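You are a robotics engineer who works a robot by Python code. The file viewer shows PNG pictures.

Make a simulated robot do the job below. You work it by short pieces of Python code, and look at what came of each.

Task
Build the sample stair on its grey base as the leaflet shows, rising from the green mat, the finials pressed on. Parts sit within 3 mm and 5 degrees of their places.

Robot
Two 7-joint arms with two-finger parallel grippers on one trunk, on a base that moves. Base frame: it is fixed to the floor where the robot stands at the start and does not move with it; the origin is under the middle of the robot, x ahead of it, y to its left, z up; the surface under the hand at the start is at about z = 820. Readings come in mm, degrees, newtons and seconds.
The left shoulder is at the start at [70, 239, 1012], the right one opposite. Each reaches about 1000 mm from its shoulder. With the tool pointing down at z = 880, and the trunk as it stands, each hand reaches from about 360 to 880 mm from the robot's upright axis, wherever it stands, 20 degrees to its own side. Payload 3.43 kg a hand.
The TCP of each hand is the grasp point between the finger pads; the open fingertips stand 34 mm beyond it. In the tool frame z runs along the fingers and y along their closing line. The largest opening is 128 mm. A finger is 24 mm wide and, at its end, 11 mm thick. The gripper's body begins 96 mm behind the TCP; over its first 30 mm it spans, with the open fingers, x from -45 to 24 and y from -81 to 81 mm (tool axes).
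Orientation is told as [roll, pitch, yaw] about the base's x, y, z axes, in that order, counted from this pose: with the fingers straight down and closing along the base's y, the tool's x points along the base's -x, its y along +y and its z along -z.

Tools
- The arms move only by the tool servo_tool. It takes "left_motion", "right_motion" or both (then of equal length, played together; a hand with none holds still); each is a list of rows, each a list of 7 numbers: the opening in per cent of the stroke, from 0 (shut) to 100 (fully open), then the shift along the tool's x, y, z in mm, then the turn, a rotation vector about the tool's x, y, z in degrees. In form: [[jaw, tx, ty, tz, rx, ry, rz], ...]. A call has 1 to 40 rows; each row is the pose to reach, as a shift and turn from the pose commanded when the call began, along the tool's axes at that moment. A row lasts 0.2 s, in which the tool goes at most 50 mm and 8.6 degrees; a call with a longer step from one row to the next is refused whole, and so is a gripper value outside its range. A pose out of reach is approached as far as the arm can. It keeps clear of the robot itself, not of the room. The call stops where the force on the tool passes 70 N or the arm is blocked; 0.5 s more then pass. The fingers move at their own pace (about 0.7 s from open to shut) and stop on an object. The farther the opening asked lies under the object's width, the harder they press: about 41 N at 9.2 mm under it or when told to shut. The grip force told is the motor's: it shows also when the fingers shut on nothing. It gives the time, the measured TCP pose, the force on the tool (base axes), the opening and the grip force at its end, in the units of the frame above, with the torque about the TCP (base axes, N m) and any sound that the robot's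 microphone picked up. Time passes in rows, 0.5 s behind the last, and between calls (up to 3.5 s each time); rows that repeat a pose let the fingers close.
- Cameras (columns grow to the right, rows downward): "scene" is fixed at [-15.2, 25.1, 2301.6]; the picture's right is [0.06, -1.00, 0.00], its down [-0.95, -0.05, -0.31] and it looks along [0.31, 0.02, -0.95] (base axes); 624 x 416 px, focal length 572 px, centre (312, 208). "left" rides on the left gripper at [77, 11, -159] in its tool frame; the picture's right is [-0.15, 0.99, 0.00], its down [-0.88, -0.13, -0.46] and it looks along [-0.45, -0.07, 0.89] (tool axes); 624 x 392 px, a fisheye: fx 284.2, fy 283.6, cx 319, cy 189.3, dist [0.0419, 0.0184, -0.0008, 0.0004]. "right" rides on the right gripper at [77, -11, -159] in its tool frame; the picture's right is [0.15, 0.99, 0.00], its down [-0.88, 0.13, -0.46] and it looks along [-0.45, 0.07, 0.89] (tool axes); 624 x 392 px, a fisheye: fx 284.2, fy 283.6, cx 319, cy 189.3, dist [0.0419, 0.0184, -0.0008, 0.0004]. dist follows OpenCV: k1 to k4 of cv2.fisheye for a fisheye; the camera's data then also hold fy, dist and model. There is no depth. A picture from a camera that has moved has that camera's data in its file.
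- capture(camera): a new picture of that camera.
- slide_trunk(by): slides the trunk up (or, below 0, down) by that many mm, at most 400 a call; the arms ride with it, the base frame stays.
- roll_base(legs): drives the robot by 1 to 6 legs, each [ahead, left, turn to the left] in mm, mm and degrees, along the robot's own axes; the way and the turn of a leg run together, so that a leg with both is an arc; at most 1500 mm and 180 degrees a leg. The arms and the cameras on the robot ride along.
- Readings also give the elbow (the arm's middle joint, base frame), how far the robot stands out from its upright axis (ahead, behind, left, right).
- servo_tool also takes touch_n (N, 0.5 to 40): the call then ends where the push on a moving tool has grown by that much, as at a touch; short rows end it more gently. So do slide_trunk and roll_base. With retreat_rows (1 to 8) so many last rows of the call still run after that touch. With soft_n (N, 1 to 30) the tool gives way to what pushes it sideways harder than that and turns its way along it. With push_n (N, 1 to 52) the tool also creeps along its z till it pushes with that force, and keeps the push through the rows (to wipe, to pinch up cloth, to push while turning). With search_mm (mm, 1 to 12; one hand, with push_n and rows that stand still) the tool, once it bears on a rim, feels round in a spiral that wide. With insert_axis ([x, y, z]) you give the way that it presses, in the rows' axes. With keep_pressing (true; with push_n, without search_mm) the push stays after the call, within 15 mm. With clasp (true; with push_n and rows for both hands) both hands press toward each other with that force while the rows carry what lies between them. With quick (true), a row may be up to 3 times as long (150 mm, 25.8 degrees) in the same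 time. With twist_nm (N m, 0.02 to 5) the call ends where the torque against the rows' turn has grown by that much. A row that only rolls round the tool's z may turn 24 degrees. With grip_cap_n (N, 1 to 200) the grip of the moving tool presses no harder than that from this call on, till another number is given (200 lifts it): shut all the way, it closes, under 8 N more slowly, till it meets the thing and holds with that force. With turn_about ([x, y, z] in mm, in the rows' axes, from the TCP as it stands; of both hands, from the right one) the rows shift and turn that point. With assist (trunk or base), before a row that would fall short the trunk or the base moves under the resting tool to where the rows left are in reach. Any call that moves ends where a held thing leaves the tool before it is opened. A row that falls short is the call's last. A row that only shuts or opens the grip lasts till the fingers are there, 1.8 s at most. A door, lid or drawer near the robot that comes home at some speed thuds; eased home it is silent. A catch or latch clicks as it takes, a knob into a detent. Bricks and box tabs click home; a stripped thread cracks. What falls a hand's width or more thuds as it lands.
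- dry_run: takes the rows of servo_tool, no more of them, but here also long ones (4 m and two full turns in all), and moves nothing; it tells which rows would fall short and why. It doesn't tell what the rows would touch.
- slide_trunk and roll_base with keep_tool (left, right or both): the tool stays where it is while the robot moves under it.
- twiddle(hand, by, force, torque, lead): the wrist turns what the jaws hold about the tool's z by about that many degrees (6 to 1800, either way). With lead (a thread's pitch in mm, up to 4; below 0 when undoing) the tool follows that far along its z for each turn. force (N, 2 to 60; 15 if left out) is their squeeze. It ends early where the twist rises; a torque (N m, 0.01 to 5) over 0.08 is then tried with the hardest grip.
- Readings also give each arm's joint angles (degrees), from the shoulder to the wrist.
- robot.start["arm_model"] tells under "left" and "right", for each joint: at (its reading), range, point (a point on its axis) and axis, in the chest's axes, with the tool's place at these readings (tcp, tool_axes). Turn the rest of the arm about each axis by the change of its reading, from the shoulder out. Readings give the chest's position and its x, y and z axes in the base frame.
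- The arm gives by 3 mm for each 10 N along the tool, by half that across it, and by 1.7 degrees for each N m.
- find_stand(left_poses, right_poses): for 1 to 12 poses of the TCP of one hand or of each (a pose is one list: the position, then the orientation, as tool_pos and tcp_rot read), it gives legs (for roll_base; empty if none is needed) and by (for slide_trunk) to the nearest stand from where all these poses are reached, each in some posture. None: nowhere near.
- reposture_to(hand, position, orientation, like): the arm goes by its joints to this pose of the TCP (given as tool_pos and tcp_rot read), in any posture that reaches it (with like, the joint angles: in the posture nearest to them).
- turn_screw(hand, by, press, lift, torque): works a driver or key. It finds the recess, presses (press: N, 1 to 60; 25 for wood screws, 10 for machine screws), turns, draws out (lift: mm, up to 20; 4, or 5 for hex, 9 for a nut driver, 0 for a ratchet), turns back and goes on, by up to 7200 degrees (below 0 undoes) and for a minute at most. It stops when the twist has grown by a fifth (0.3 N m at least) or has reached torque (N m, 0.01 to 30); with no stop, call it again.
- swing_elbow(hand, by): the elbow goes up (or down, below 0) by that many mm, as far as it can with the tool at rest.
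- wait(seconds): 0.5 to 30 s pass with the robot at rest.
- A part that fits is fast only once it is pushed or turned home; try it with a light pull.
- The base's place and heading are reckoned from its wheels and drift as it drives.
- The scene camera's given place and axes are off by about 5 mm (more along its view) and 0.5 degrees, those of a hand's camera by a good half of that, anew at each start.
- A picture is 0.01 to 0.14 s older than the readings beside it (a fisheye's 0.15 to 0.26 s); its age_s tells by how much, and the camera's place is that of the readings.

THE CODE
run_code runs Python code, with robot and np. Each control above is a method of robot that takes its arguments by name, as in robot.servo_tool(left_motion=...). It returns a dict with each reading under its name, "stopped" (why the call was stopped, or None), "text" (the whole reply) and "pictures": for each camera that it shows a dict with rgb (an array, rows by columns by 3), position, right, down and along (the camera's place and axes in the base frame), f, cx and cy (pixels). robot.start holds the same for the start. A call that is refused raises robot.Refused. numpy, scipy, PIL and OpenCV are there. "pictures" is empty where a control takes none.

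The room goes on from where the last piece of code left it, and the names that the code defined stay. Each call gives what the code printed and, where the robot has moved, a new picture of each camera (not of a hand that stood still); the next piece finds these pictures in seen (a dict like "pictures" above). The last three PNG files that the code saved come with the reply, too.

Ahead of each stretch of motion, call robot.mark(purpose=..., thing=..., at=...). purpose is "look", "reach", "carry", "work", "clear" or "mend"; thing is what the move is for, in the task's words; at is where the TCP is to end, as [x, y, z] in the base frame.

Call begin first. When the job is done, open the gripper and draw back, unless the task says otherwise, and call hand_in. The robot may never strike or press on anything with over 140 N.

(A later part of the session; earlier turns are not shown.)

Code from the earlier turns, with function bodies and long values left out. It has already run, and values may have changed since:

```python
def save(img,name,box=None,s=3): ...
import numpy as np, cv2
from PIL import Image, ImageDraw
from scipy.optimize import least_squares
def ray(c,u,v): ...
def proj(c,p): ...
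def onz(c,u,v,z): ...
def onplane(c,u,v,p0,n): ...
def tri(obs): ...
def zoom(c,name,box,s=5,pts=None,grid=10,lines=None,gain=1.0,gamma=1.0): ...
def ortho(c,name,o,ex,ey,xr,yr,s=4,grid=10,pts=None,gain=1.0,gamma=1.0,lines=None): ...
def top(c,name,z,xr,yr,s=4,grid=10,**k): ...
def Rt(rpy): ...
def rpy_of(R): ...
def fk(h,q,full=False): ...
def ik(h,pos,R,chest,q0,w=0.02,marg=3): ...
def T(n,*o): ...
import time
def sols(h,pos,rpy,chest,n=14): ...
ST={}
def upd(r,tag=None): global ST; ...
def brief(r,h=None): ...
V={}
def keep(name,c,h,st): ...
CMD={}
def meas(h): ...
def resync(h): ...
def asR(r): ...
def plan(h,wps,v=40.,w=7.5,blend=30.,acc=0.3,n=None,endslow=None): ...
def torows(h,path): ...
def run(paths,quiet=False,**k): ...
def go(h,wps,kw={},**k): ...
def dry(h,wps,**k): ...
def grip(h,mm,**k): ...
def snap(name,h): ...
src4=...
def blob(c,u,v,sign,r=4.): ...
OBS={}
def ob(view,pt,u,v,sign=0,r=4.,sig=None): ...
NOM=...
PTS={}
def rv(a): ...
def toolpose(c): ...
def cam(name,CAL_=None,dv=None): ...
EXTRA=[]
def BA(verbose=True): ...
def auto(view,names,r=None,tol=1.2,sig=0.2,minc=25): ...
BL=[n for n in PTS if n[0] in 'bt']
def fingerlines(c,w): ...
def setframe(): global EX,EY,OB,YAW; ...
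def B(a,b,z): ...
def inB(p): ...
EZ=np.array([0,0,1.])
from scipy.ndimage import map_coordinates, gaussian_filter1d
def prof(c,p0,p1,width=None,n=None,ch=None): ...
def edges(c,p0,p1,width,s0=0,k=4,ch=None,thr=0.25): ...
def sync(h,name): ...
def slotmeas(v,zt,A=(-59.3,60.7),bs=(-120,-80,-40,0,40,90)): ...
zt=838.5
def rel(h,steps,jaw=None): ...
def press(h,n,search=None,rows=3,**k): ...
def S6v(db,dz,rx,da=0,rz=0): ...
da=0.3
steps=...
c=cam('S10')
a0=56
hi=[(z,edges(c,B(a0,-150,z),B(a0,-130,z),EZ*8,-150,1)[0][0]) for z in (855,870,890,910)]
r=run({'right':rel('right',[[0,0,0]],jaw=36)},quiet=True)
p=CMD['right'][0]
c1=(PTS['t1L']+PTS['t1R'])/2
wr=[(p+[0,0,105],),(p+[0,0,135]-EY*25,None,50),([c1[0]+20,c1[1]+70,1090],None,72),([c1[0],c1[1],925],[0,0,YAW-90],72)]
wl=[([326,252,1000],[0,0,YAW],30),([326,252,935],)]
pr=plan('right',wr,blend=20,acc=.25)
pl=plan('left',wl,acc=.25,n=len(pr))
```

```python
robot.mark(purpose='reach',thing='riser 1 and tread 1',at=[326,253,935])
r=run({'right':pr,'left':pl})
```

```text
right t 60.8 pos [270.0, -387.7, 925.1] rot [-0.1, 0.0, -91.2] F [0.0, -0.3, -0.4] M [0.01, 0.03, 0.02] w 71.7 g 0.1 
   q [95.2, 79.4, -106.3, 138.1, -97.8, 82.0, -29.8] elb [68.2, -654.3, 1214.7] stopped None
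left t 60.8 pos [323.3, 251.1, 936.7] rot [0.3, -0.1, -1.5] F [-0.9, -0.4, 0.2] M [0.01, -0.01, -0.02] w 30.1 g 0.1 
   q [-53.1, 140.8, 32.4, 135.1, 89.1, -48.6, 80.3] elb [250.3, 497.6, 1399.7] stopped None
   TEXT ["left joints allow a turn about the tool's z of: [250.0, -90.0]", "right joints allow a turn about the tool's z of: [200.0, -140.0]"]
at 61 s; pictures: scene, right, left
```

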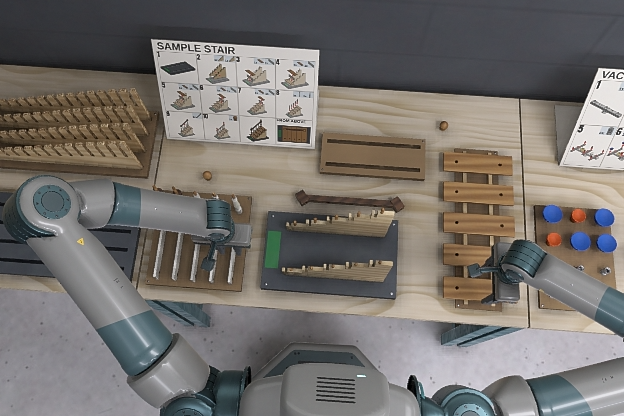

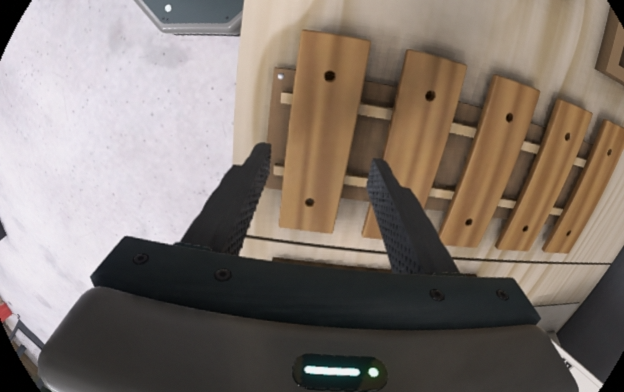

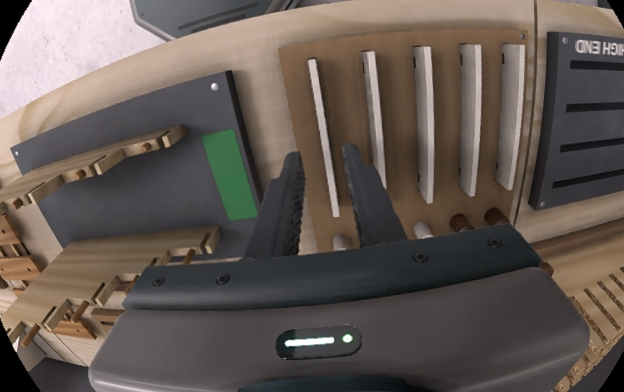

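```python
S11=keep('S11',seen['scene'],'scene',ST);R14=keep('R14',seen['right'],'right',ST);L3=keep('L3',seen['left'],'left',ST)
auto('R14',BL,tol=3); auto('L3',BL,tol=3)
zoom(cam('L3'),'a.png',(270,15,560,240),5,pts=list(PTS.values()))
zoom(cam('L3'),'b.png',(0,60,280,350),5,pts=list(PTS.values()))
zoom(cam('R14'),'c.png',(250,15,560,260),5,pts=list(PTS.values()))
for k in range(5):
    print(k,robot.dry_run(left_motion=torows('left',[(20,B(1,112-52*k,960+38*k),Rt([0,0,YAW])),(20,B(1,112-52*k,895+38*k),Rt([0,0,YAW]))]))['text'])
```

```text
R14 [('t5L', np.float64(2.0), np.float64(0.2)), ('t5R', np.float64(1.5), np.float64(0.3)), ('t4L', np.float64(2.0), np.float64(-0.1)), ('t4R', np.float64(1.5), np.float64(0.2)), ('t3L', np.float64(1.6), np.float64(-0.5)), ('t3R', np.float64(1.2), np.float64(-0.0)), ('t2L', np.float64(1.4), np.float64(-1.0)), ('t1L', np.float64(-0.0), np.float64(-1.4)), ('t1R', np.float64(0.1), np.float64(-0.3))]
<string>:10: RuntimeWarning: invalid value encountered in scalar divide
L3 [('bNL', np.float64(-0.3), np.float64(-2.9)), ('bNR', np.float64(-0.6), np.float64(-1.5)), ('t5L', np.float64(-0.6), np.float64(-0.6)), ('t3L', np.float64(-0.5), np.float64(-0.9))]
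0 left hand would fall short: row 1, 2 (row 1: joint 1, 2 at its end (1 is at the shoulder); short by 39.0 mm and 0.0 degrees; another posture of the arm reaches the last pose; with assist the robot looks for a place from which the rows are in reach)
1 left hand would fall short: row 1, 2 (row 1: joint 1, 2 at its end (1 is at the shoulder); short by 86.0 mm and 0.0 degrees; another posture of the arm reaches the last pose; with assist the robot looks for a place from which the rows are in reach)
2 left hand would fall short: row 1, 2 (row 1: joint 1, 2 at its end (1 is at the shoulder); short by 139.0 mm and 0.0 degrees; another posture of the arm reaches the last pose; with assist the robot looks for a place from which the rows are in reach)
3 left hand would fall short: row 1, 2 (row 1: joint 1, 2 at its end (1 is at the shoulder); short by 196.0 mm and 0.0 degrees; another posture of the arm reaches the last pose; with assist the robot looks for a place from which the rows are in reach)
4 left hand would fall short: row 1, 2 (row 1: joint 1, 2 at its end (1 is at the shoulder); short by 254.0 mm and 0.0 degrees; another posture of the arm reaches the last pose; with assist the robot looks for a place from which the rows are in reach)
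at 61 s; pictures: scene, a.png, b.png, c.png
```

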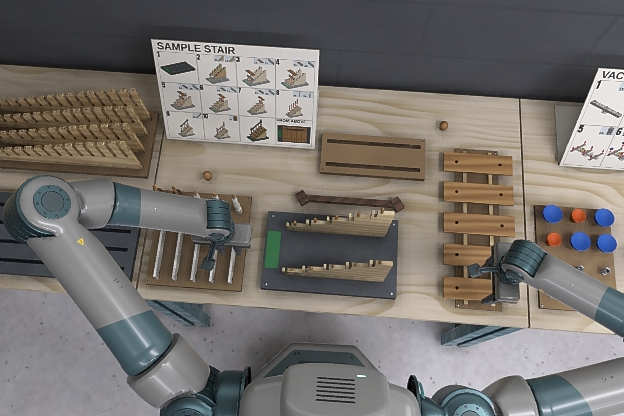

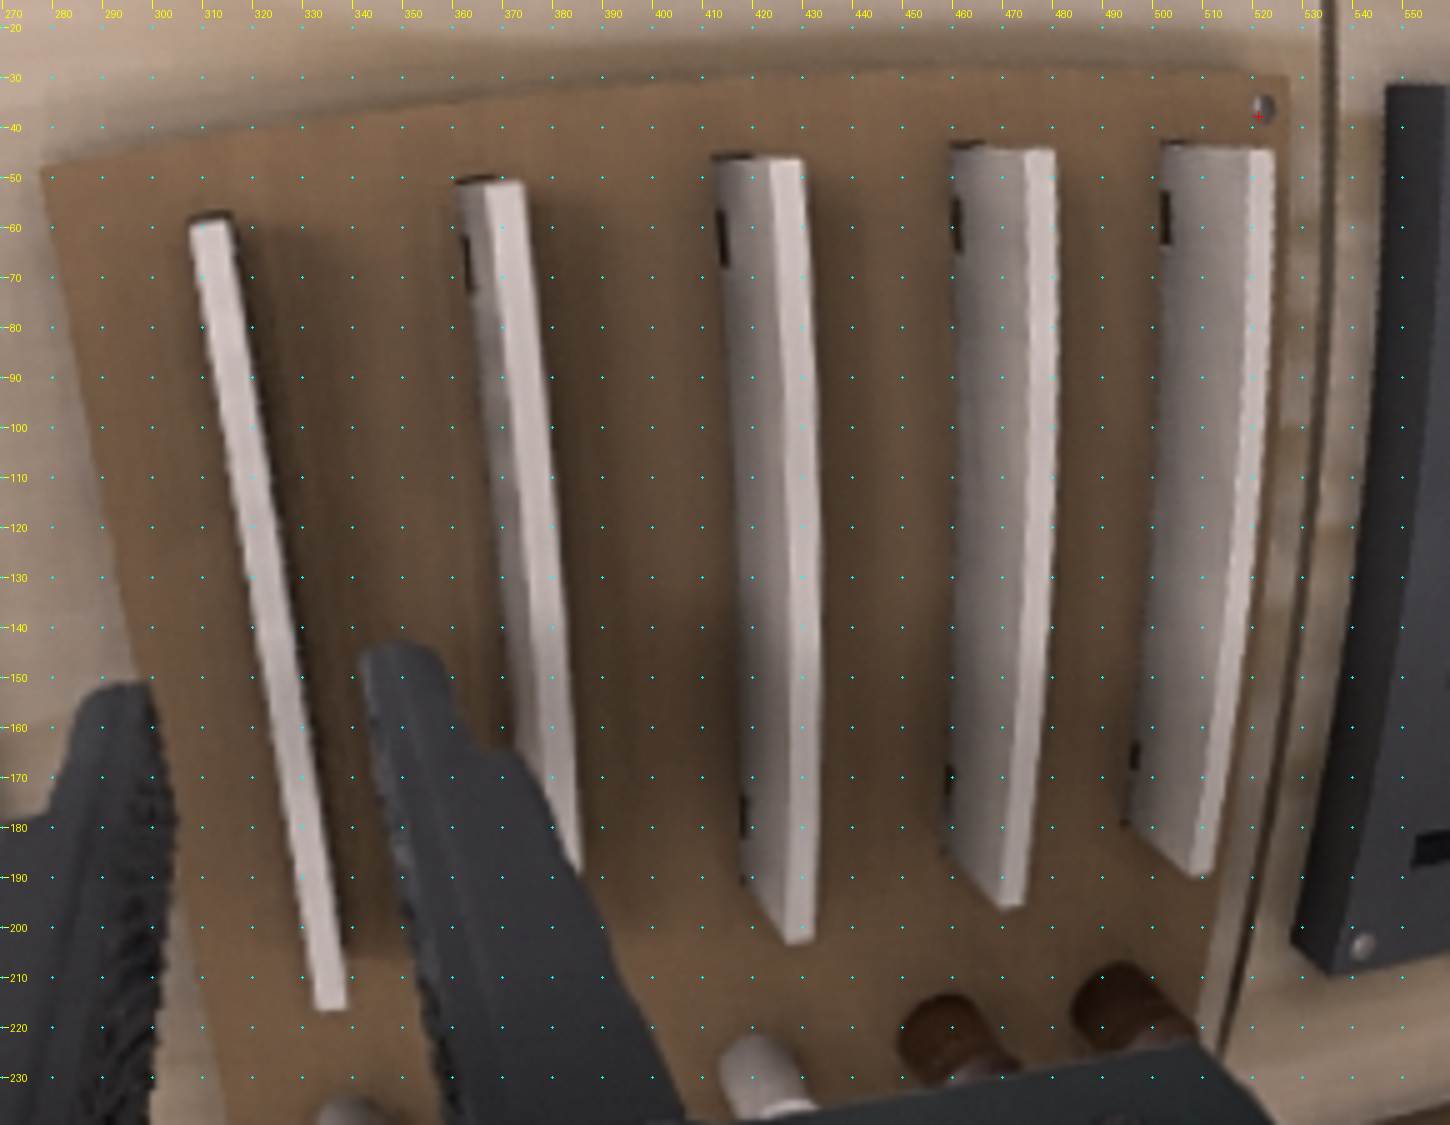

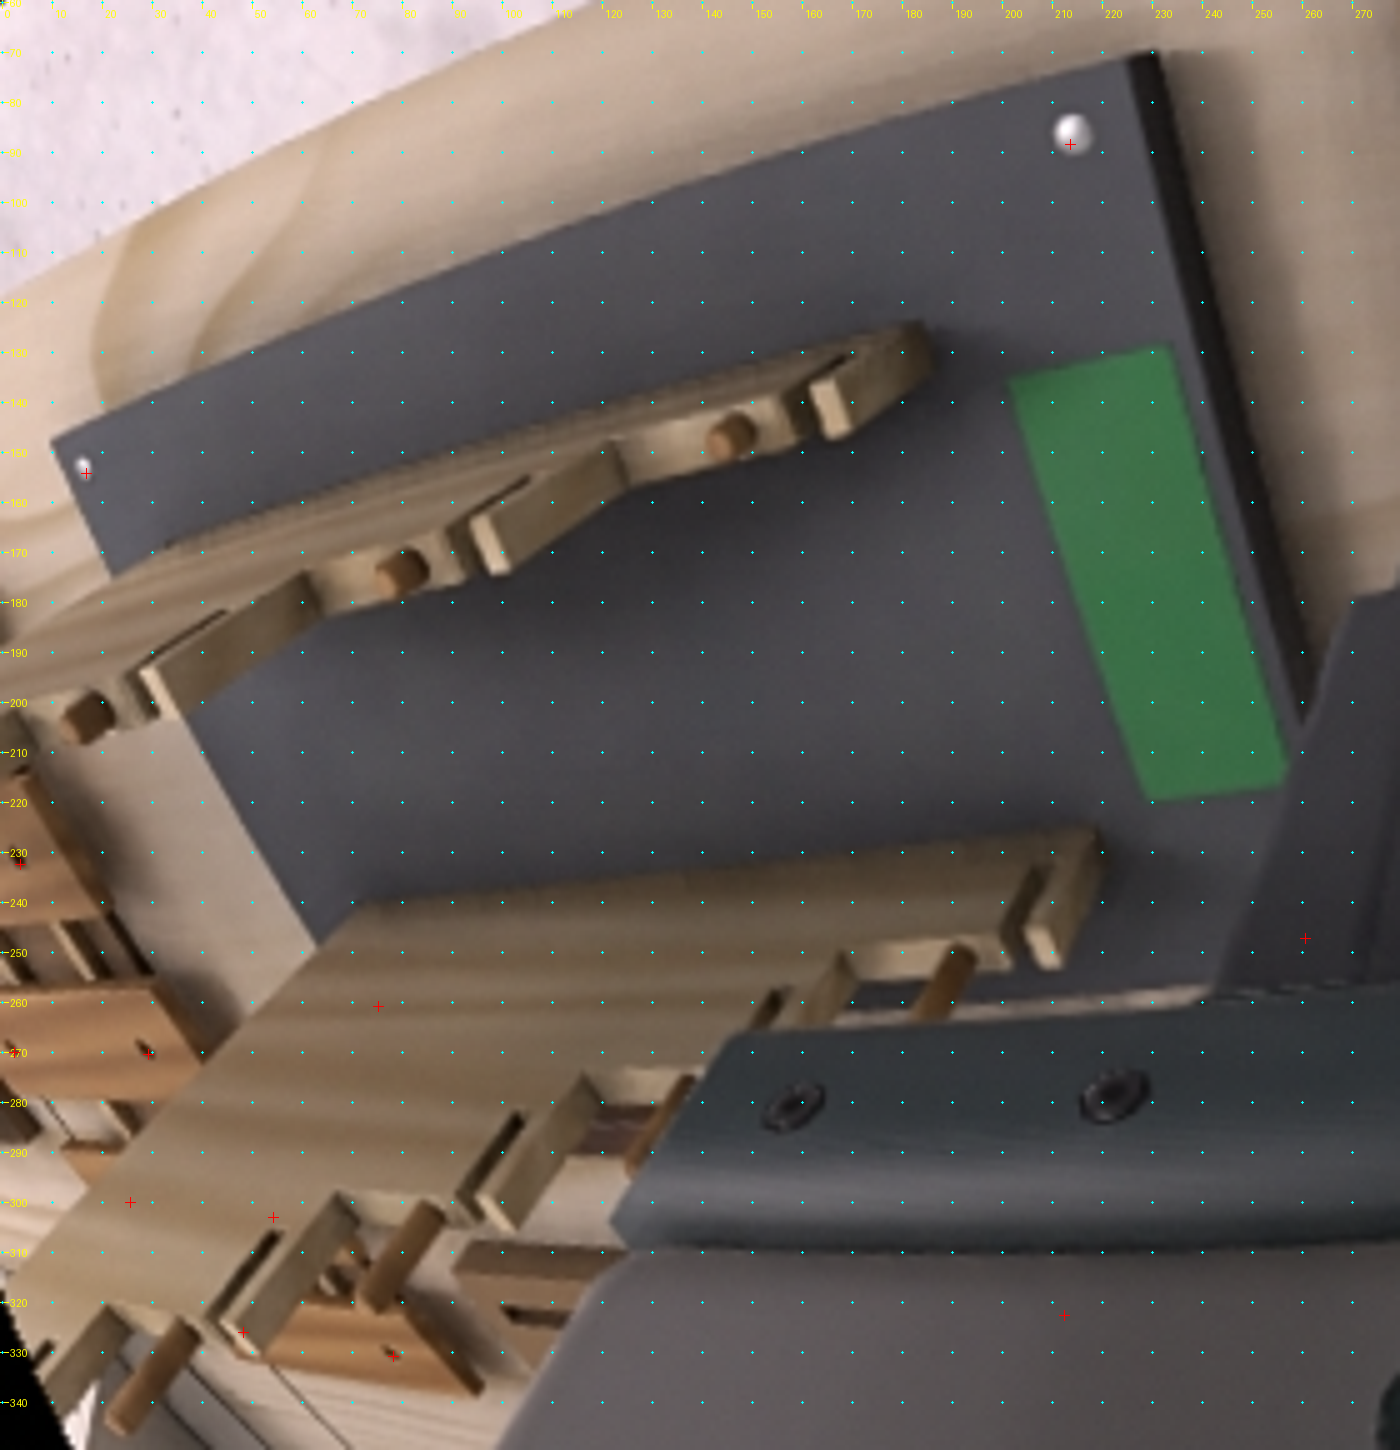

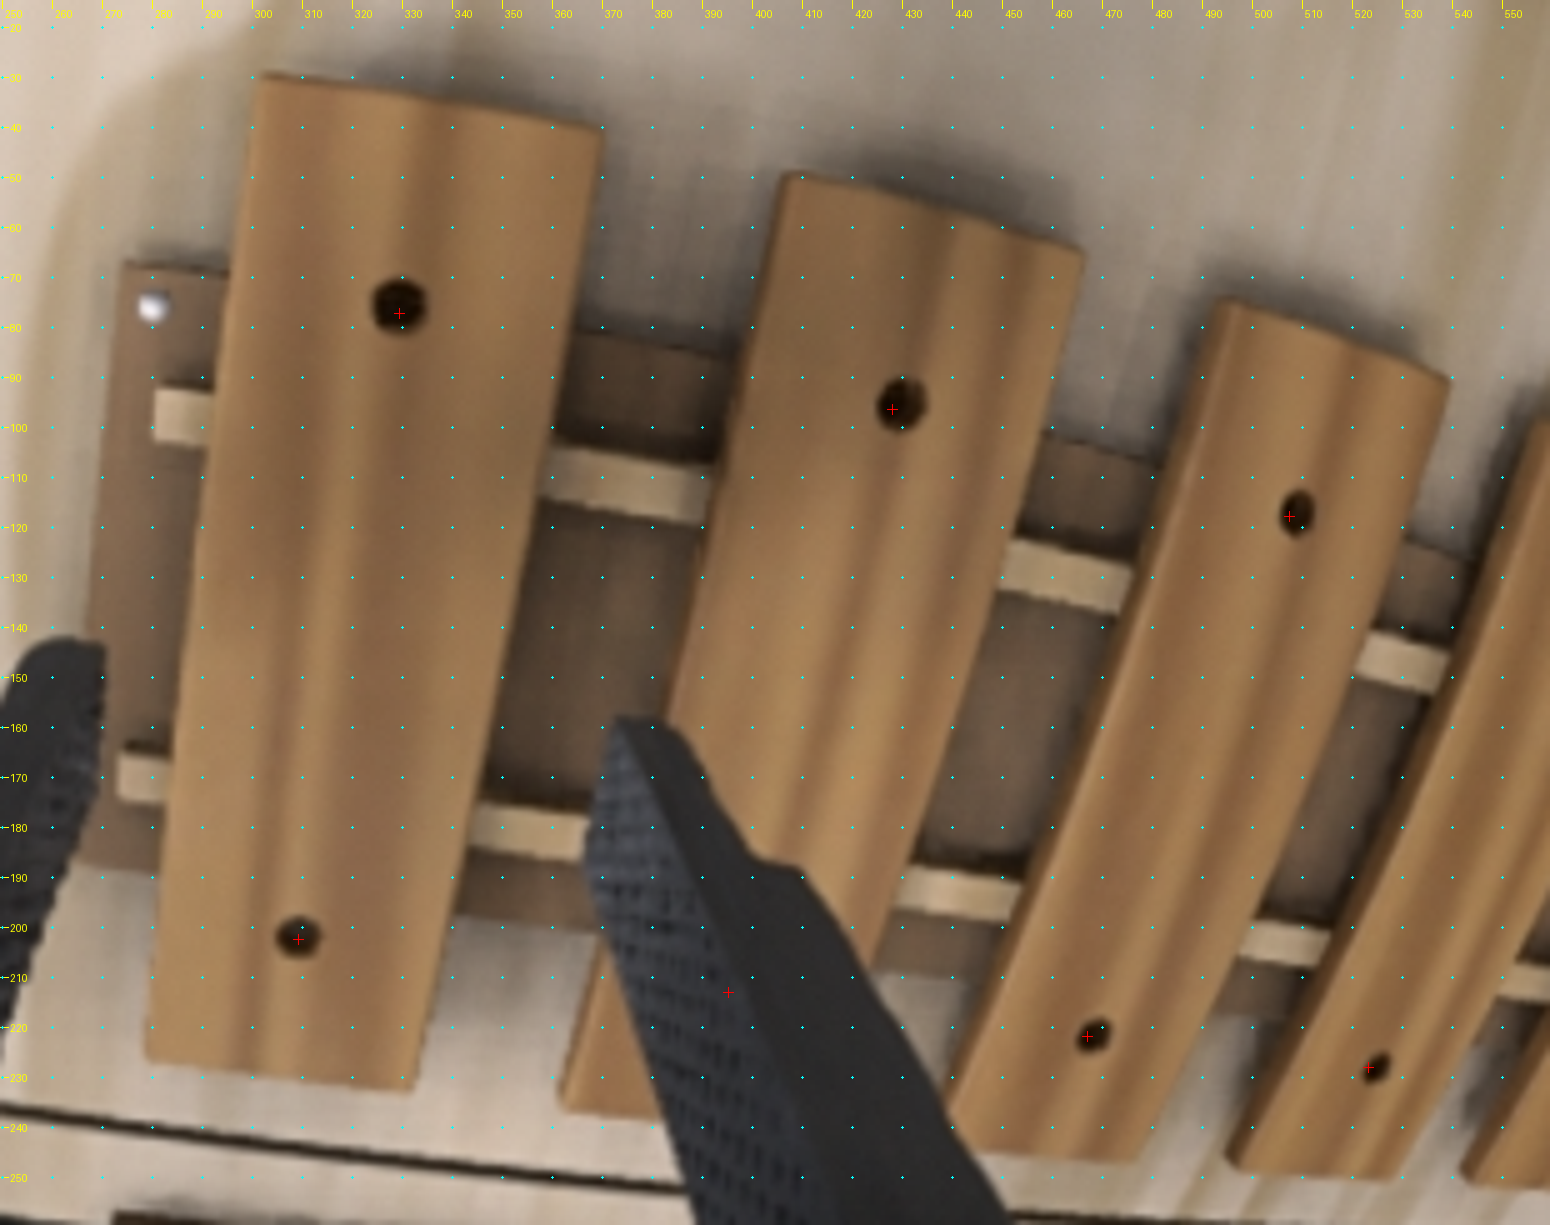

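```python
ch=np.array(ST['chest position'])+[4,2,-5]
q0=np.array(ST['left_joint angles']); print(fk('left',q0)[0]+ch)
tgt=np.array([325,254,945.])
for qs in ([85,52,-100,134,85,-80,78],[75,52,-90,134,80,-85,78],[100,52,-115,134,90,-70,78]):
    q1,e=ik('left',tgt,Rt([0,0,YAW]),ch,qs,w=0.05); print(q1.round(),e,fk('left',q1,True)[2][3]+ch)
    for s in np.linspace(0,1,7):
        Tp,Rr=fk('left',q0+(q1-q0)*s); print('   ',(Tp+ch).round(),rpy_of(Rr).round())
```

```text
[326.37 252.59 936.53]
[ 91.  56. -98. 135.  86. -85.  78.] 0.0039822509630501905 [ 229.13  576.63 1214.04]
    [326. 253. 937.] [ 0. -0. -2.]
    [323. 404. 989.] [ 4. -8. 18.]
    [280. 470. 983.] [-1. -7. 33.]
    [261. 447. 941.] [-8. -1. 38.]
    [276. 369. 913.] [-14.   5.  30.]
    [300. 290. 916.] [-12.   4.  14.]
    [325. 254. 945.] [-0. -0. -1.]
[ 82.  56. -87. 135.  85. -91.  77.] 0.006394225850156552 [ 226.23  577.44 1179.17]
    [326. 253. 937.] [ 0. -0. -2.]
    [325. 400. 987.] [ 5. -8. 17.]
    [283. 469. 985.] [ 1. -7. 32.]
    [261. 454. 946.] [-6. -1. 36.]
    [273. 384. 916.] [-11.   4.  30.]
    [298. 304. 917.] [-10.   4.  15.]
    [325. 254. 945.] [-0. -0. -1.]
[ 105.   54. -115.  135.   87.  -75.   78.] 0.0033826711912638297 [ 234.15  567.29 1270.24]
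    [326. 253. 937.] [ 0. -0. -2.]
    [321. 410. 989.] [ 3. -8. 20.]
    [277. 468. 977.] [-4. -6. 36.]
    [264. 428. 932.] [-13.   2.  39.]
    [283. 336. 908.] [-19.   7.  29.]
    [303. 261. 916.] [-16.   5.  12.]
    [325. 254. 945.] [-0.  0. -1.]
at 61 s; pictures: none, as the robot has not moved
```

```python
robot.mark(purpose='reach',thing='riser 1',at=[325,254,970])
r=upd(robot.reposture_to(hand='left',position=[325,254,970],orientation=[0,0,float(YAW)],like=[91,56,-98,135,86,-85,78])); brief(r,'left')
CMD['left']=(np.array([325,254,970.]),Rt([0,0,YAW]))
for k in (0,4):
    print(k,robot.dry_run(left_motion=torows('left',[(20,B(1,112-52*k,960+38*k),Rt([0,0,YAW])),(20,B(1,112-52*k,895+38*k),Rt([0,0,YAW]))]))['text'])
```

```text
left t 68.0 pos [323.8, 254.6, 970.0] rot [-0.2, 0.0, -1.3] F [0.0, 0.5, -0.2] M [0.0, -0.02, -0.02] w 30.1 g 0.1 
   q [91.3, 56.7, -93.0, 135.2, 89.0, -87.9, 77.2] elb [220.9, 578.9, 1219.9] stopped None
0 every row is in reach
4 every row is in reach
at 68 s; pictures: scene, left
```

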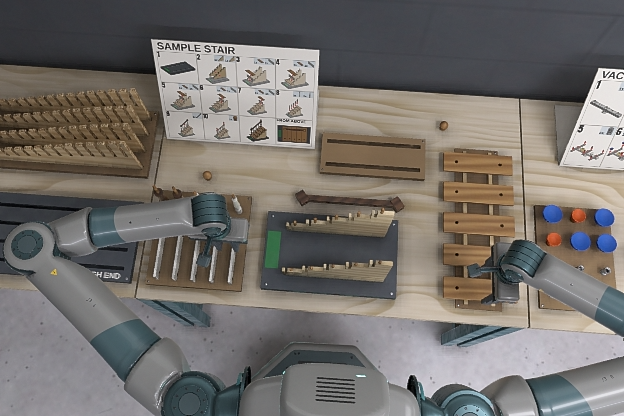

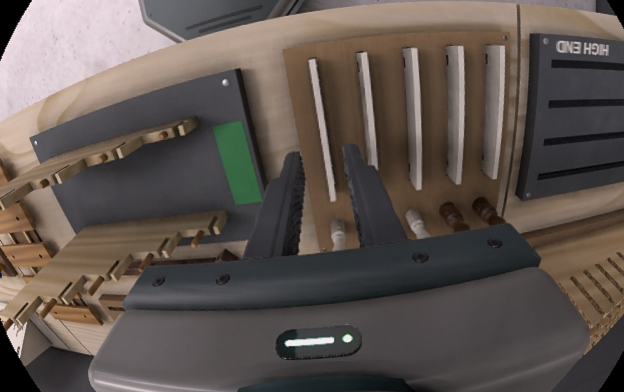

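```python
L4=keep('L4',seen['left'],'left',ST)
src5=r'''
def gmask(c,pad=3):
    """True where the picture is hidden by the own gripper"""
    H,W=c['rgb'].shape[:2]; m=np.zeros((H,W),np.uint8)
    if c['hand']=='scene': return m>0
    poly=np.array([[0,392],[0,330],[40,350],[88,275],[125,234],[220,250],[320,264],[420,272],[515,276],[542,320],[624,330],[624,392]],float)
    if c['hand']=='left': poly=np.array([[0,392],[88,380],[120,303],[143,264],[240,258],[320,251],[420,238],[517,222],[542,258],[592,320],[624,330],[624,392]],float)
    cv2.fillPoly(m,[poly.astype(np.int32)],1)
    w=c['w']/2+0.5
    for s in (-1,1):
        for (z0,z1,t0,t1) in [(34,12,11,12),(12,-70,18,26)]:
            q=np.array([[x,s*(w+t*k),z] for x in (-12.5,12.5) for z,t in ((z0,t0),(z1,t1)) for k in (0,1)])
            uv=proj(c,c['TP']+q@c['TR'].T); cv2.fillConvexPoly(m,cv2.convexHull(uv.round().astype(np.int32)),1)
    m=cv2.dilate(m,np.ones((2*pad+1,2*pad+1),np.uint8))
    return m>0
def samples(segs,step=2.):
    """segs: (p0,p1[,polarity]); gives fractions along each"""
    out=[]
    for i,s in enumerate(segs):
        L=np.linalg.norm(np.array(s[1])-np.array(s[0])); n=max(2,int(min(L/step,30)))
        out+=[(i,(k+.5)/n) for k in range(n)]
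    return out
def findedges(c,segs,smp,rng,mask,ming=4.):
    P0=np.array([segs[i][0] for i,t in smp],float);P1=np.array([segs[i][1] for i,t in smp],float);t=np.array([t for i,t in smp])[:,None]
    Pm=P0+(P1-P0)*t; d=(P1-P0)/np.linalg.norm(P1-P0,axis=1)[:,None]
    uv=proj(c,Pm); tg=proj(c,Pm+d*.5)-uv; tg/=np.linalg.norm(tg,axis=1)[:,None]+1e-9; nr=np.stack([-tg[:,1],tg[:,0]],1)
    s=np.arange(-rng-2,rng+2.01,.25); G=uv[:,None,None,:]+s[None,:,None,None]*nr[:,None,None,:]+np.array([-.8,0,.8])[None,None,:,None]*tg[:,None,None,:]
    if 'lin' not in V[c['name']]: V[c['name']]['lin']=c['rgb'].astype(np.float32)
    img=V[c['name']]['lin']
    I=np.stack([map_coordinates(img[...,k],[G[...,1],G[...,0]],order=1,mode='nearest').mean(2) for k in range(3)],-1)
    D=gaussian_filter1d(I,2.2,axis=1,order=1)*4; M=np.linalg.norm(D,axis=2)/np.sqrt(3)
    H,W=img.shape[:2]; ok=np.zeros(len(smp),bool); off=np.zeros(len(smp)); st=np.zeros(len(smp))
    for j in range(len(smp)):
        u,v=uv[j]
        if not(2<u<W-3 and 2<v<H-3) or mask[int(v+.5),int(u+.5)]: continue
        m=M[j].copy(); sg=segs[smp[j][0]]
        if len(sg)>2 and sg[2] is not None:   # sg[2]: a 3D direction toward the brighter side
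            side=(proj(c,Pm[j]+np.array(sg[2])*.5)-uv[j])@nr[j]; m=m*(np.sign(D[j].mean(1))==np.sign(side))
        pk=[k for k in range(8,len(s)-8) if m[k]>=m[k-1] and m[k]>m[k+1] and m[k]>ming]
        if not pk: continue
        k=max(pk,key=lambda k:m[k]*np.exp(-.5*(s[k]/(rng*.9))**2)); a,b,c_=M[j][k-1:k+2]
        off[j]=s[k]+.25*np.clip(.5*(a-c_)/(a-2*b+c_-1e-9),-1,1); ok[j]=True; st[j]=m[k]
    return uv+off[:,None]*nr,nr,ok,st
def efit(model,x0,sig,rngs=(4,2.5,1.5),mask=None,step=2.,show=None,box=None,s=5,ming=4.,verbose=True,pts=None):
    """model(x)->(camera,segs). prior sig on x."""
    x=np.array(x0,float); c,segs=model(x); smp=samples(segs,step); mask=gmask(c) if mask is None else mask
    ii=np.array([i for i,t in smp]); tt=np.array([t for i,t in smp])[:,None]
    def pos(x):
        c,segs=model(x); A=np.array([s_[0] for s_ in segs],float);Bb=np.array([s_[1] for s_ in segs],float)
        return proj(c,A[ii]+(Bb[ii]-A[ii])*tt)
    for rg in rngs:
        c,segs=model(x); e,nr,ok,st=findedges(c,segs,smp,rg,mask,ming)
        cnt=np.bincount(ii[ok],minlength=len(segs)); w=(np.minimum(1,4/np.maximum(cnt,1))**.5)[ii]*np.minimum(1,st/12)
        f=lambda x:np.r_[(((pos(x)-e)*nr).sum(1)*w)[ok]/.25,(x-x0)/np.array(sig)]
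        so=least_squares(f,x,loss='cauchy',f_scale=1.5); x=so.x
    res=((pos(x)-e)*nr).sum(1); sd=np.sqrt(np.diag(np.linalg.pinv(so.jac.T@so.jac)))
    if verbose: print('fit',x,'+-',sd,'n',ok.sum(),'med|r| %.2f'%np.median(abs(res[ok])))
    if verbose>1: print({int(i):(int((ok&(ii==i)).sum()),round(float(np.median(res[ok&(ii==i)])),2)) for i in np.unique(ii[ok])})
    if show:
        c,segs=model(x)
        if box is None:
            q=e[ok]; box=(int(max(0,q[:,0].min()-12)),int(max(0,q[:,1].min()-12)),int(min(624,q[:,0].max()+12)),int(min(392,q[:,1].max()+12)))
            s=int(max(2,min(8,1400/(box[2]-box[0]),1100/(box[3]-box[1]))))
        im=zoom(c,show,box,s,grid=20,lines=[sg[:2] for sg in segs],gamma=.8); d=ImageDraw.Draw(im)
        for q in e[ok]:
            X,Y=(q[0]-box[0]+.5)*s,(q[1]-box[1]+.5)*s; d.ellipse([X-1,Y-1,X+1,Y+1],fill=(255,0,0))
        im.save(show)
    return x,sd
def shiftcam(c,d):
    """camera and tool moved by d[:3] (base-plate axes) and turned by d[3:] about the camera"""
    o=dict(c); t=EX*d[0]+EY*d[1]+EZ*d[2]; Q=rv(EX*d[3]+EY*d[4]+EZ*d[5])
    o['position']=c['position']+t
    for k in ('right','down','along'): o[k]=Q@c[k]
    if 'TP' in c: o['TP']=o['position']+Q@(c['TP']-c['position']); o['TR']=Q@c['TR']
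    return o
def rect(a0,a1,b0,b1,z,inset=1.,bright=None):
    k=0 if bright is None else bright
    P_=lambda d:(None if not k else d*k)
    return [(B(a0,b0+inset,z),B(a0,b1-inset,z),P_(EX)),(B(a1,b0+inset,z),B(a1,b1-inset,z),P_(-EX)),(B(a0+inset,b0,z),B(a1-inset,b0,z),P_(EY)),(B(a0+inset,b1,z),B(a1-inset,b1,z),P_(-EY))]
'''
open('util5.py','w').write(src5); exec(src5)
def quad(v,a0,a1,b0,b1,z,name,bright=None,add=True,sig=0.2,which=(0,1,2,3),**k):
    c=cam(v)
    def m(x):
        C=[B(a0+x[0],b0+x[1],z),B(a0+x[2],b1+x[3],z),B(a1+x[4],b1+x[5],z),B(a1+x[6],b0+x[7],z)]; m.C=C; ce=np.mean(C,0); S=[]
        for i in range(4):
            p,q=C[i],C[(i+1)%4]; d=(q-p)/np.linalg.norm(q-p); S.append((p+d,q-d,None if bright is None else bright*(ce-(p+q)/2)/np.linalg.norm(ce-(p+q)/2)))
        return c,S
    x,sd=efit(m,np.zeros(8),[4]*8,verbose=False,**k); m(x); out=[]
    for i in which:
        uv=proj(c,m.C[i]); good=max(sd[2*i:2*i+2])<1.2
        if good and add: OBS[(name+str(i),v)]=(uv[0],uv[1],sig)
        out.append((inB(m.C[i])[:2].round(1) if good else None))
    print(v,name,out)
for v in ['S2','L0','L1','L3','L4']: quad(v,-49,51,136.5,169.5,838.7,'mat')
for v in ['S2','L0','L1','L3','L4']: quad(v,-99,51,252,258,858,'riA',bright=1) if v!='S2' else None
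for v in ['L0','L1','L3','L4']: quad(v,-99,51,348,354,858,'riC',bright=1)
```

```text
S2 mat [array([-48.3, 136.7]), array([-49.6, 171.2]), array([ 51.1, 171.5]), array([ 50.9, 136.7])]
L0 mat [array([-49.3, 136. ]), array([-48.6, 177. ]), array([ 50.8, 176.8]), array([ 50.5, 135.9])]
L1 mat [array([-48.5, 135.9]), array([-48.6, 177.3]), None, array([ 51.1, 136.4])]
L3 mat [array([-50.9, 136.7]), array([-51.2, 171.3]), None, array([ 48.8, 136.4])]
L4 mat [array([-49.6, 138. ]), array([-50.3, 172.7]), None, array([ 49.7, 137.6])]
L0 riA [array([-99.2, 251.8]), array([-99.5, 257.8]), array([ 52.3, 257.9]), array([ 51.6, 251.7])]
L1 riA [array([-98.5, 251.9]), array([-98., 258.]), None, None]
L3 riA [array([-101.6,  253.2]), array([-101.8,  259.4]), array([ 50.5, 259.6]), array([ 49.7, 253.2])]
L4 riA [array([-100.2,  254.7]), array([-100.6,  261. ]), array([ 51.4, 260.8]), array([ 52.1, 254.3])]
L0 riC [array([-99.3, 348.3]), array([-99.5, 354.4]), array([ 51.3, 354.3]), array([ 51.2, 348.2])]
L1 riC [array([-97.4, 348.2]), array([-99.4, 354.6]), array([ 52.6, 354.4]), array([ 51.6, 348.3])]
L3 riC [array([-101.9,  350.6]), array([-101.5,  356.6]), array([ 50. , 356.7]), array([ 50.8, 350.4])]
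L4 riC [array([-100.6,  351.9]), array([-100.,  358.]), None, None]
at 68 s; pictures: none, as the robot has not moved
```

```python
for k in [k for k in OBS if k[0][:3] in('mat','riA','riC')]: del OBS[k]
for k in [k for k in OBS if k[1] in('L3',) and k[0][0]=='t']: del OBS[k]
OBS.pop(('bNL','L3')); 
for k,o in list(OBS.items()):
    if k[0][0]=='b' or k[0] in('sr','rr1','nb1'): OBS[k]=(o[0],o[1],0.5)
OBS.pop(('rr2','S2'))
for v in ['S2','L0','L1','L3','L4']: quad(v,-49.5,50.5,136.5,171.3,838.7,'mat',rngs=(2.5,1.5,1))
for v,o in [('L0',0),('L1',0),('L3',1.5),('L4',2.8)]:
    for j,n in enumerate('ABCDE'):
        if j in (0,2,4): quad(v,-100,51,252+48.2*j+o*(1+j/5),258+48.2*j+o*(1+j/5),858,'ri'+n,bright=1,sig=0.3)
ob('L3','bNL',214.2,86.2,sig=.5); auto('L4',['bNL','bNR'],tol=3,sig=.5)
FING={'right':[(128,-1,232.6,139.3),(128,1,407.2,163.3),(44,-1,289.8,146.5),(44,1,353.2,155)],'left':[(127.9,-1,236.5,161.8),(127.9,1,405.8,137.4)]}
zoom(cam('L3'),'a.png',(275,135,370,195),14,gamma=.6,lines=fingerlines(cam('L3'),30.1))
def fing(P,C):
    out=[]
    for h in FING:
        t,A=NOM[h]; k=C[h]; Bm=rv(k[3:6])@A
        c={'position':t+k[:3],'right':Bm[0],'down':Bm[1],'along':Bm[2],'f':284.2,'fy':283.6,'cx':319+k[6],'cy':189.3+k[7],'model':'fisheye','dist':V['R0']['dist']}
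        for w,s,u,v in FING[h]: out+=list((proj(c,[12,s*(w/2+.3),34])-[u,v])/0.8)
    return out
EXTRA[:]=[lambda P,C: np.diff([P[n][2] for n in ['bFL','bNL','bNR','bFR']])/0.5,
 lambda P,C: np.diff([P['t%d%s'%(i,s)][2] for i in range(1,6) for s in 'LR'])/0.3,
 lambda P,C: np.diff([P[n][2] for n in P if n[:3]=='mat'])/0.2,
 lambda P,C: np.diff([P[n][2] for n in P if n[:2]=='ri'])/0.3, fing]
src4=src4.replace('D[v][:3]/0.5,D[v][3:]/0.08','D[v][:3]/0.6,D[v][3:]/0.11')
exec(src4[src4.index('def BA('):])
t0=time.time();BA(1);print(time.time()-t0); setframe()
for n in PTS:
    if n[:2] in('ma','ri') or n[0]=='t': print(n,inB(PTS[n]))
```

```text
S2 mat [array([-48.3, 136.7]), array([-49.6, 171.3]), array([ 51.1, 171.5]), array([ 50.9, 136.7])]
L0 mat [array([-49.3, 136. ]), array([-48.7, 177. ]), array([ 50.8, 176.8]), array([ 50.5, 135.9])]
L1 mat [array([-48.5, 135.9]), array([-48.6, 177.3]), None, array([ 51.2, 136.4])]
L3 mat [array([-51. , 136.7]), array([-51.2, 171.3]), None, array([ 48.8, 136.4])]
L4 mat [array([-49.6, 138. ]), array([-50.2, 172.7]), None, array([ 49.7, 137.6])]
L0 riA [array([-99.2, 251.8]), array([-99.5, 257.8]), array([ 52.3, 257.9]), array([ 51.6, 251.7])]
L0 riC [array([-99.3, 348.3]), array([-99.5, 354.4]), array([ 51.4, 354.3]), array([ 51.1, 348.2])]
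L0 riE [array([-99.6, 444.9]), array([-99.3, 451. ]), array([ 51.2, 451.2]), array([ 50.8, 444.7])]
L1 riA [array([-98.5, 251.9]), array([-98., 258.]), None, None]
L1 riC [array([-97.4, 348.2]), array([-99.4, 354.6]), array([ 52.6, 354.4]), array([ 51.6, 348.3])]
L1 riE [array([-99.1, 444.8]), array([-98.2, 451.1]), array([ 52.7, 451.2]), array([ 51.9, 444.6])]
L3 riA [array([-101.6,  253.2]), array([-101.8,  259.4]), array([ 50.5, 259.6]), array([ 49.8, 253.2])]
L3 riC [array([-101.9,  350.6]), array([-101.5,  356.6]), array([ 50. , 356.7]), array([ 50.8, 350.5])]
L3 riE [array([-101.7,  447.9]), array([-101.7,  454. ]), array([ 50.3, 454.1]), array([ 50.3, 447.9])]
L4 riA [array([-100.2,  254.7]), array([-100.6,  261. ]), array([ 51.4, 260.8]), array([ 52.1, 254.3])]
L4 riC [array([-100.6,  351.9]), array([-100.1,  358. ]), array([ 51.3, 358. ]), array([ 52.3, 352. ])]
L4 riE [array([-100. ,  449.2]), array([-100. ,  455.4]), array([ 52.1, 455.6]), array([ 51.7, 449.5])]
L4 [('bNL', np.float64(1.3), np.float64(-1.9)), ('bNR', np.float64(0.7), np.float64(-1.4))]
cost 107.33580665451501 n 293
right [ 0.9  -0.09  3.5   0.    0.14 -0.06 -0.24 -0.11] +- [0.46 0.39 0.89 0.09 0.08 0.07 0.29 0.29]
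left [ 2.59 -1.1  -2.82  0.15  0.23 -0.31 -0.33 -0.21] +- [0.65 0.6  0.99 0.11 0.11 0.09 0.3  0.29]
scene [ 0.28  0.76  1.69 -0.4   0.1  -0.27 -0.26 -0.25] +- [3.81 4.07 2.57 0.16 0.15 0.07 0.3  0.3 ]
drift [0.42 0.5  0.07] +- [0.71 0.82 0.07]
L0 rms 0.35 [-0.11 -0.1   0.08  0.1   0.   -0.03] [('mat1', array([-2.2,  0.3]))]
L1 rms 0.38 [-0.87  0.14  0.07 -0.01 -0.01  0.01] [('mat1', array([-2.3,  0.1]))]
L3 rms 0.19 [ 1.3   0.7   0.15  0.02 -0.04 -0.05] []
L4 rms 0.16 [ 0.13 -0.4  -0.23 -0.09  0.02  0.03] []
R0 rms 0.15 [ 0.15  0.14 -0.28  0.07  0.04 -0.01] []
R1 rms 0.12 [-0.15  0.11 -0.03  0.05  0.    0.01] []
R10 rms 0.08 [-0.3  -0.23  1.06 -0.09  0.13 -0.05] []
R14 rms 0.06 [ 0.04 -0.4  -0.55 -0.04  0.06  0.06] []
R2 rms 0.14 [ 0.17  0.29 -0.36  0.06 -0.08 -0.05] []
R3 rms 0.09 [-0.37 -0.19  0.44 -0.01  0.06 -0.  ] []
R4 rms 0.04 [-0.23 -0.03 -0.03  0.01  0.01 -0.01] []
R5 rms 0.20 [ 0.25 -0.03  0.14 -0.01 -0.04  0.01] []
R6 rms 0.06 [-0.    0.08 -0.04  0.01  0.    0.01] []
R7 rms 0.34 [ 0.21 -0.04 -0.2   0.01  0.    0.02] []
S0 rms 0.07  []
S2 rms 0.32  [('mat2', array([-1.2, -0. ]))]
17.206422567367554
frame [342.57  -0.86 838.54] -1.4625939864691415
t5L [ 287.22 -328.42  840.44]
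t5R [ 286.99 -448.18  840.42]
t4L [ 199.43 -328.54  840.46]
t4R [ 199.16 -448.31  840.5 ]
t3L [ 111.68 -328.52  840.52]
t3R [ 111.5  -448.36  840.48]
t2L [  23.54 -328.51  840.63]
t2R [  23.92 -448.26  840.59]
t1L [ -64.18 -328.56  840.67]
t1R [ -64.47 -448.52  840.67]
mat0 [-48.75 136.08 838.99]
mat1 [-49.24 171.1  838.86]
mat2 [ 50.81 174.74 838.86]
mat3 [ 50.78 135.94 838.98]
riA0 [-99.47 252.93 862.1 ]
riA1 [-99.71 259.06 862.1 ]
riA2 [ 50.13 259.22 862.03]
riA3 [ 50.05 252.9  862.02]
riC0 [-99.73 348.6  862.08]
riC1 [-99.57 354.59 862.04]
riC2 [ 49.65 354.79 862.06]
riC3 [ 50.09 348.66 862.12]
riE0 [-99.73 444.2  862.11]
riE1 [-99.61 450.29 862.12]
riE2 [ 49.8  450.58 862.14]
riE3 [ 49.44 444.34 862.22]
at 68 s; pictures: a.png
```

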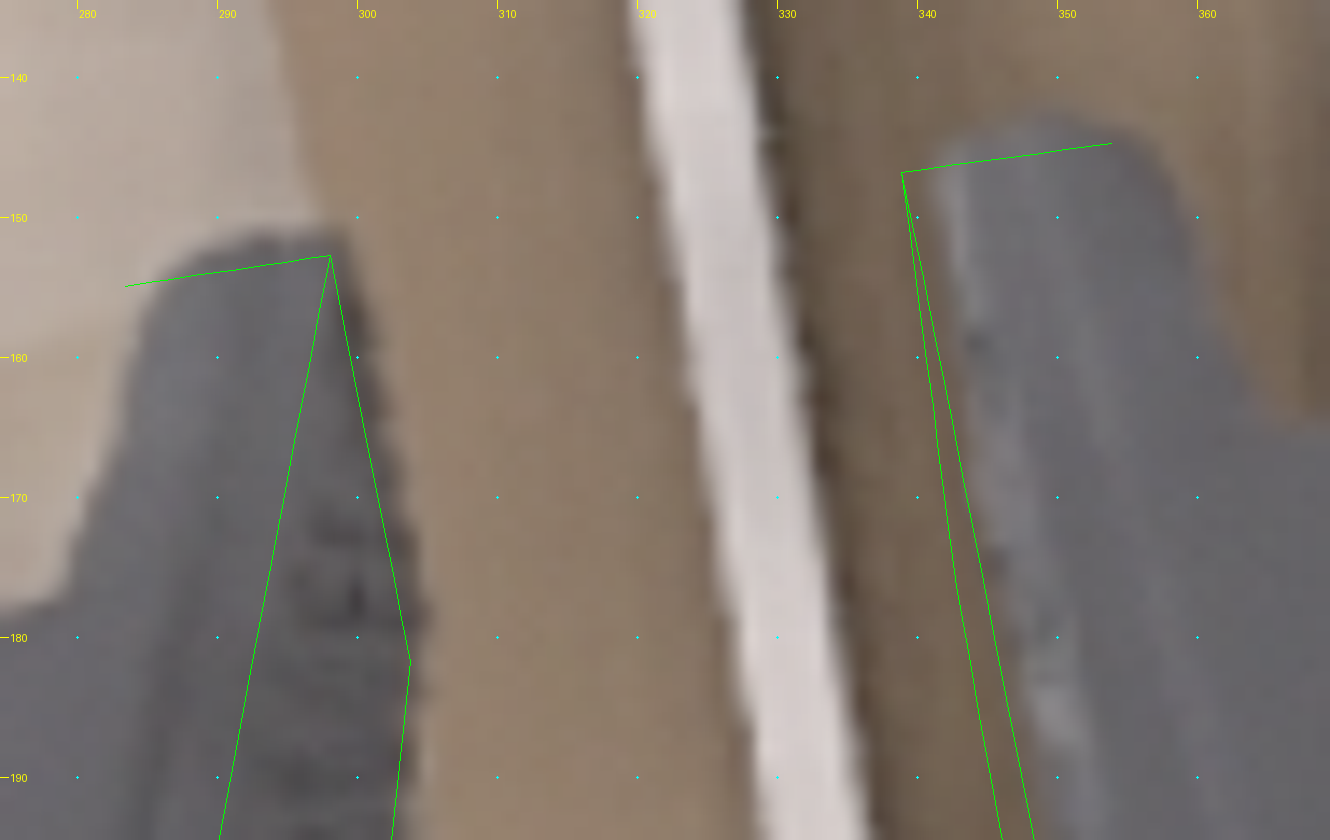

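```python
for k in [('mat1','L0'),('mat1','L1'),('mat2','L0'),('mat2','S2')]: OBS.pop(k,None)
PTS.pop('mat2',None)
FING['left']+=[(30.1,-1,299.3,151.0),(30.1,1,341.0,145.0)]
BA(1); setframe()
for n in PTS:
    if n[:2] in('ma','ri'): print(n,inB(PTS[n]))
zt=838.8
for v in ['S2','R2','R3','L0','L1']: slotmeas(v,zt,A=(-59,61),bs=(-120,-40,90))
ortho(cam('L3'),'a.png',B(0,444.2,0),EX,EZ,(-120,70),(820,880),s=8,grid=10)
ortho(cam('L3'),'b.png',B(56,0,0),-EY,EZ,(-135,60),(830,1010),s=7,grid=10)
```

```text
cost 48.45664362178749 n 291
right [ 0.93 -0.1   3.42  0.01  0.14 -0.06 -0.24 -0.11] +- [0.46 0.39 0.88 0.09 0.08 0.07 0.29 0.29]
left [ 2.38 -1.45 -2.97  0.14  0.23 -0.3  -0.36 -0.19] +- [0.58 0.48 0.97 0.11 0.1  0.09 0.3  0.29]
scene [ 0.74  1.83  1.18 -0.39  0.06 -0.28 -0.25 -0.25] +- [3.81 4.14 2.54 0.15 0.15 0.07 0.3  0.3 ]
drift [0.39 0.78 0.06] +- [0.71 0.83 0.07]
L0 rms 0.11 [-0.13 -0.02 -0.    0.09  0.01 -0.05] []
L1 rms 0.20 [-0.98  0.32  0.15 -0.01 -0.02 -0.  ] []
L3 rms 0.17 [ 1.31  0.53  0.15  0.01 -0.04 -0.03] []
L4 rms 0.16 [ 0.15 -0.58 -0.24 -0.09  0.03  0.05] []
R0 rms 0.15 [ 0.16  0.09 -0.27  0.07  0.04  0.  ] []
R1 rms 0.12 [-0.15  0.13 -0.03  0.05  0.    0.01] []
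R10 rms 0.08 [-0.33 -0.22  1.07 -0.08  0.14 -0.05] []
R14 rms 0.06 [ 0.07 -0.34 -0.57 -0.04  0.07  0.06] []
R2 rms 0.14 [ 0.14  0.29 -0.37  0.06 -0.08 -0.05] []
R3 rms 0.09 [-0.39 -0.19  0.44 -0.01  0.07 -0.01] []
R4 rms 0.05 [-0.26 -0.02 -0.03  0.01  0.01 -0.01] []
R5 rms 0.22 [ 0.28 -0.03  0.15 -0.01 -0.04  0.01] []
R6 rms 0.06 [ 0.02  0.07 -0.03  0.01  0.    0.01] []
R7 rms 0.38 [ 0.28 -0.06 -0.2   0.01 -0.    0.03] []
S0 rms 0.07  []
S2 rms 0.11  []
frame [342.67  -0.9  838.79] -1.4465696456956534
mat0 [-48.96 136.49 840.77]
mat1 [-49.41 171.01 840.74]
mat3 [ 50.08 136.39 840.73]
riA0 [-99.33 252.46 861.48]
riA1 [-99.57 258.61 861.49]
riA2 [ 50.64 258.8  861.46]
riA3 [ 50.49 252.48 861.48]
riC0 [-99.61 348.39 861.55]
riC1 [-99.44 354.38 861.54]
riC2 [ 50.06 354.57 861.61]
riC3 [ 50.49 348.42 861.68]
riE0 [-99.61 444.16 861.7 ]
riE1 [-99.49 450.24 861.72]
riE2 [ 50.15 450.51 861.77]
riE3 [ 49.79 444.25 861.86]
S2 838.8
  across -59 [(-120, -64.1, -53.2), (-40, -64.1, -53.2), (90, -64.2, -53.5)]
  end -59 -138.5 [(-138.2, -21)]
  end -59 121.5 [(121.8, 21), (125.0, -7)]
  across 61 [(-120, 56.0, 66.8), (-40, 55.8, 66.5), (90, 55.9, 66.7)]
  end 61 -138.5 [(-139.0, -33), (-135.6, 10)]
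  end 61 121.5 [(122.2, 21), (125.7, -6)]
R2 838.8
  across -59 [(-120, -64.8, -54.5), (-40, -64.8, -54.3)]
  end -59 -138.5 [(-138.9, -22)]
  across 61 [(-120, 55.4, 65.9), (-40, 55.5, 66.1)]
  end 61 -138.5 [(-139.0, -30)]
R3 838.8
  across -59 [(-120, -64.9, -54.3), (-40, -64.8, -54.1)]
  end -59 -138.5 [(-139.2, -38)]
  across 61 [(-120, 55.4, 66.1), (-40, 55.3, 66.0)]
  end 61 -138.5 [(-139.1, -39)]
L0 838.8
  across -59 [(-120, -64.1, -53.3), (-40, -64.4, -53.3), (90, -64.7, -53.3)]
  end -59 -138.5 [(-140.0, -14)]
  end -59 121.5 [(120.9, 9)]
  across 61 [(-120, 56.2, 66.3), (-40, 55.7, 66.6), (90, 55.5, 66.6)]
  end 61 -138.5 [(-139.6, -15)]
  end 61 121.5 [(121.1, 12)]
L1 838.8
  across -59 [(-120, -63.4, -53.0), (-40, -64.0, -53.2), (90, -64.2, -53.4)]
  end -59 -138.5 [(-140.3, -15)]
  end -59 121.5 [(121.5, 11)]
  across 61 [(-120, 56.5, 67.0), (-40, 56.3, 66.6), (90, 55.6, 66.7)]
  end 61 -138.5 [(-139.3, -13)]
  end 61 121.5 [(121.5, 12)]
at 68 s; pictures: a.png, b.png
```

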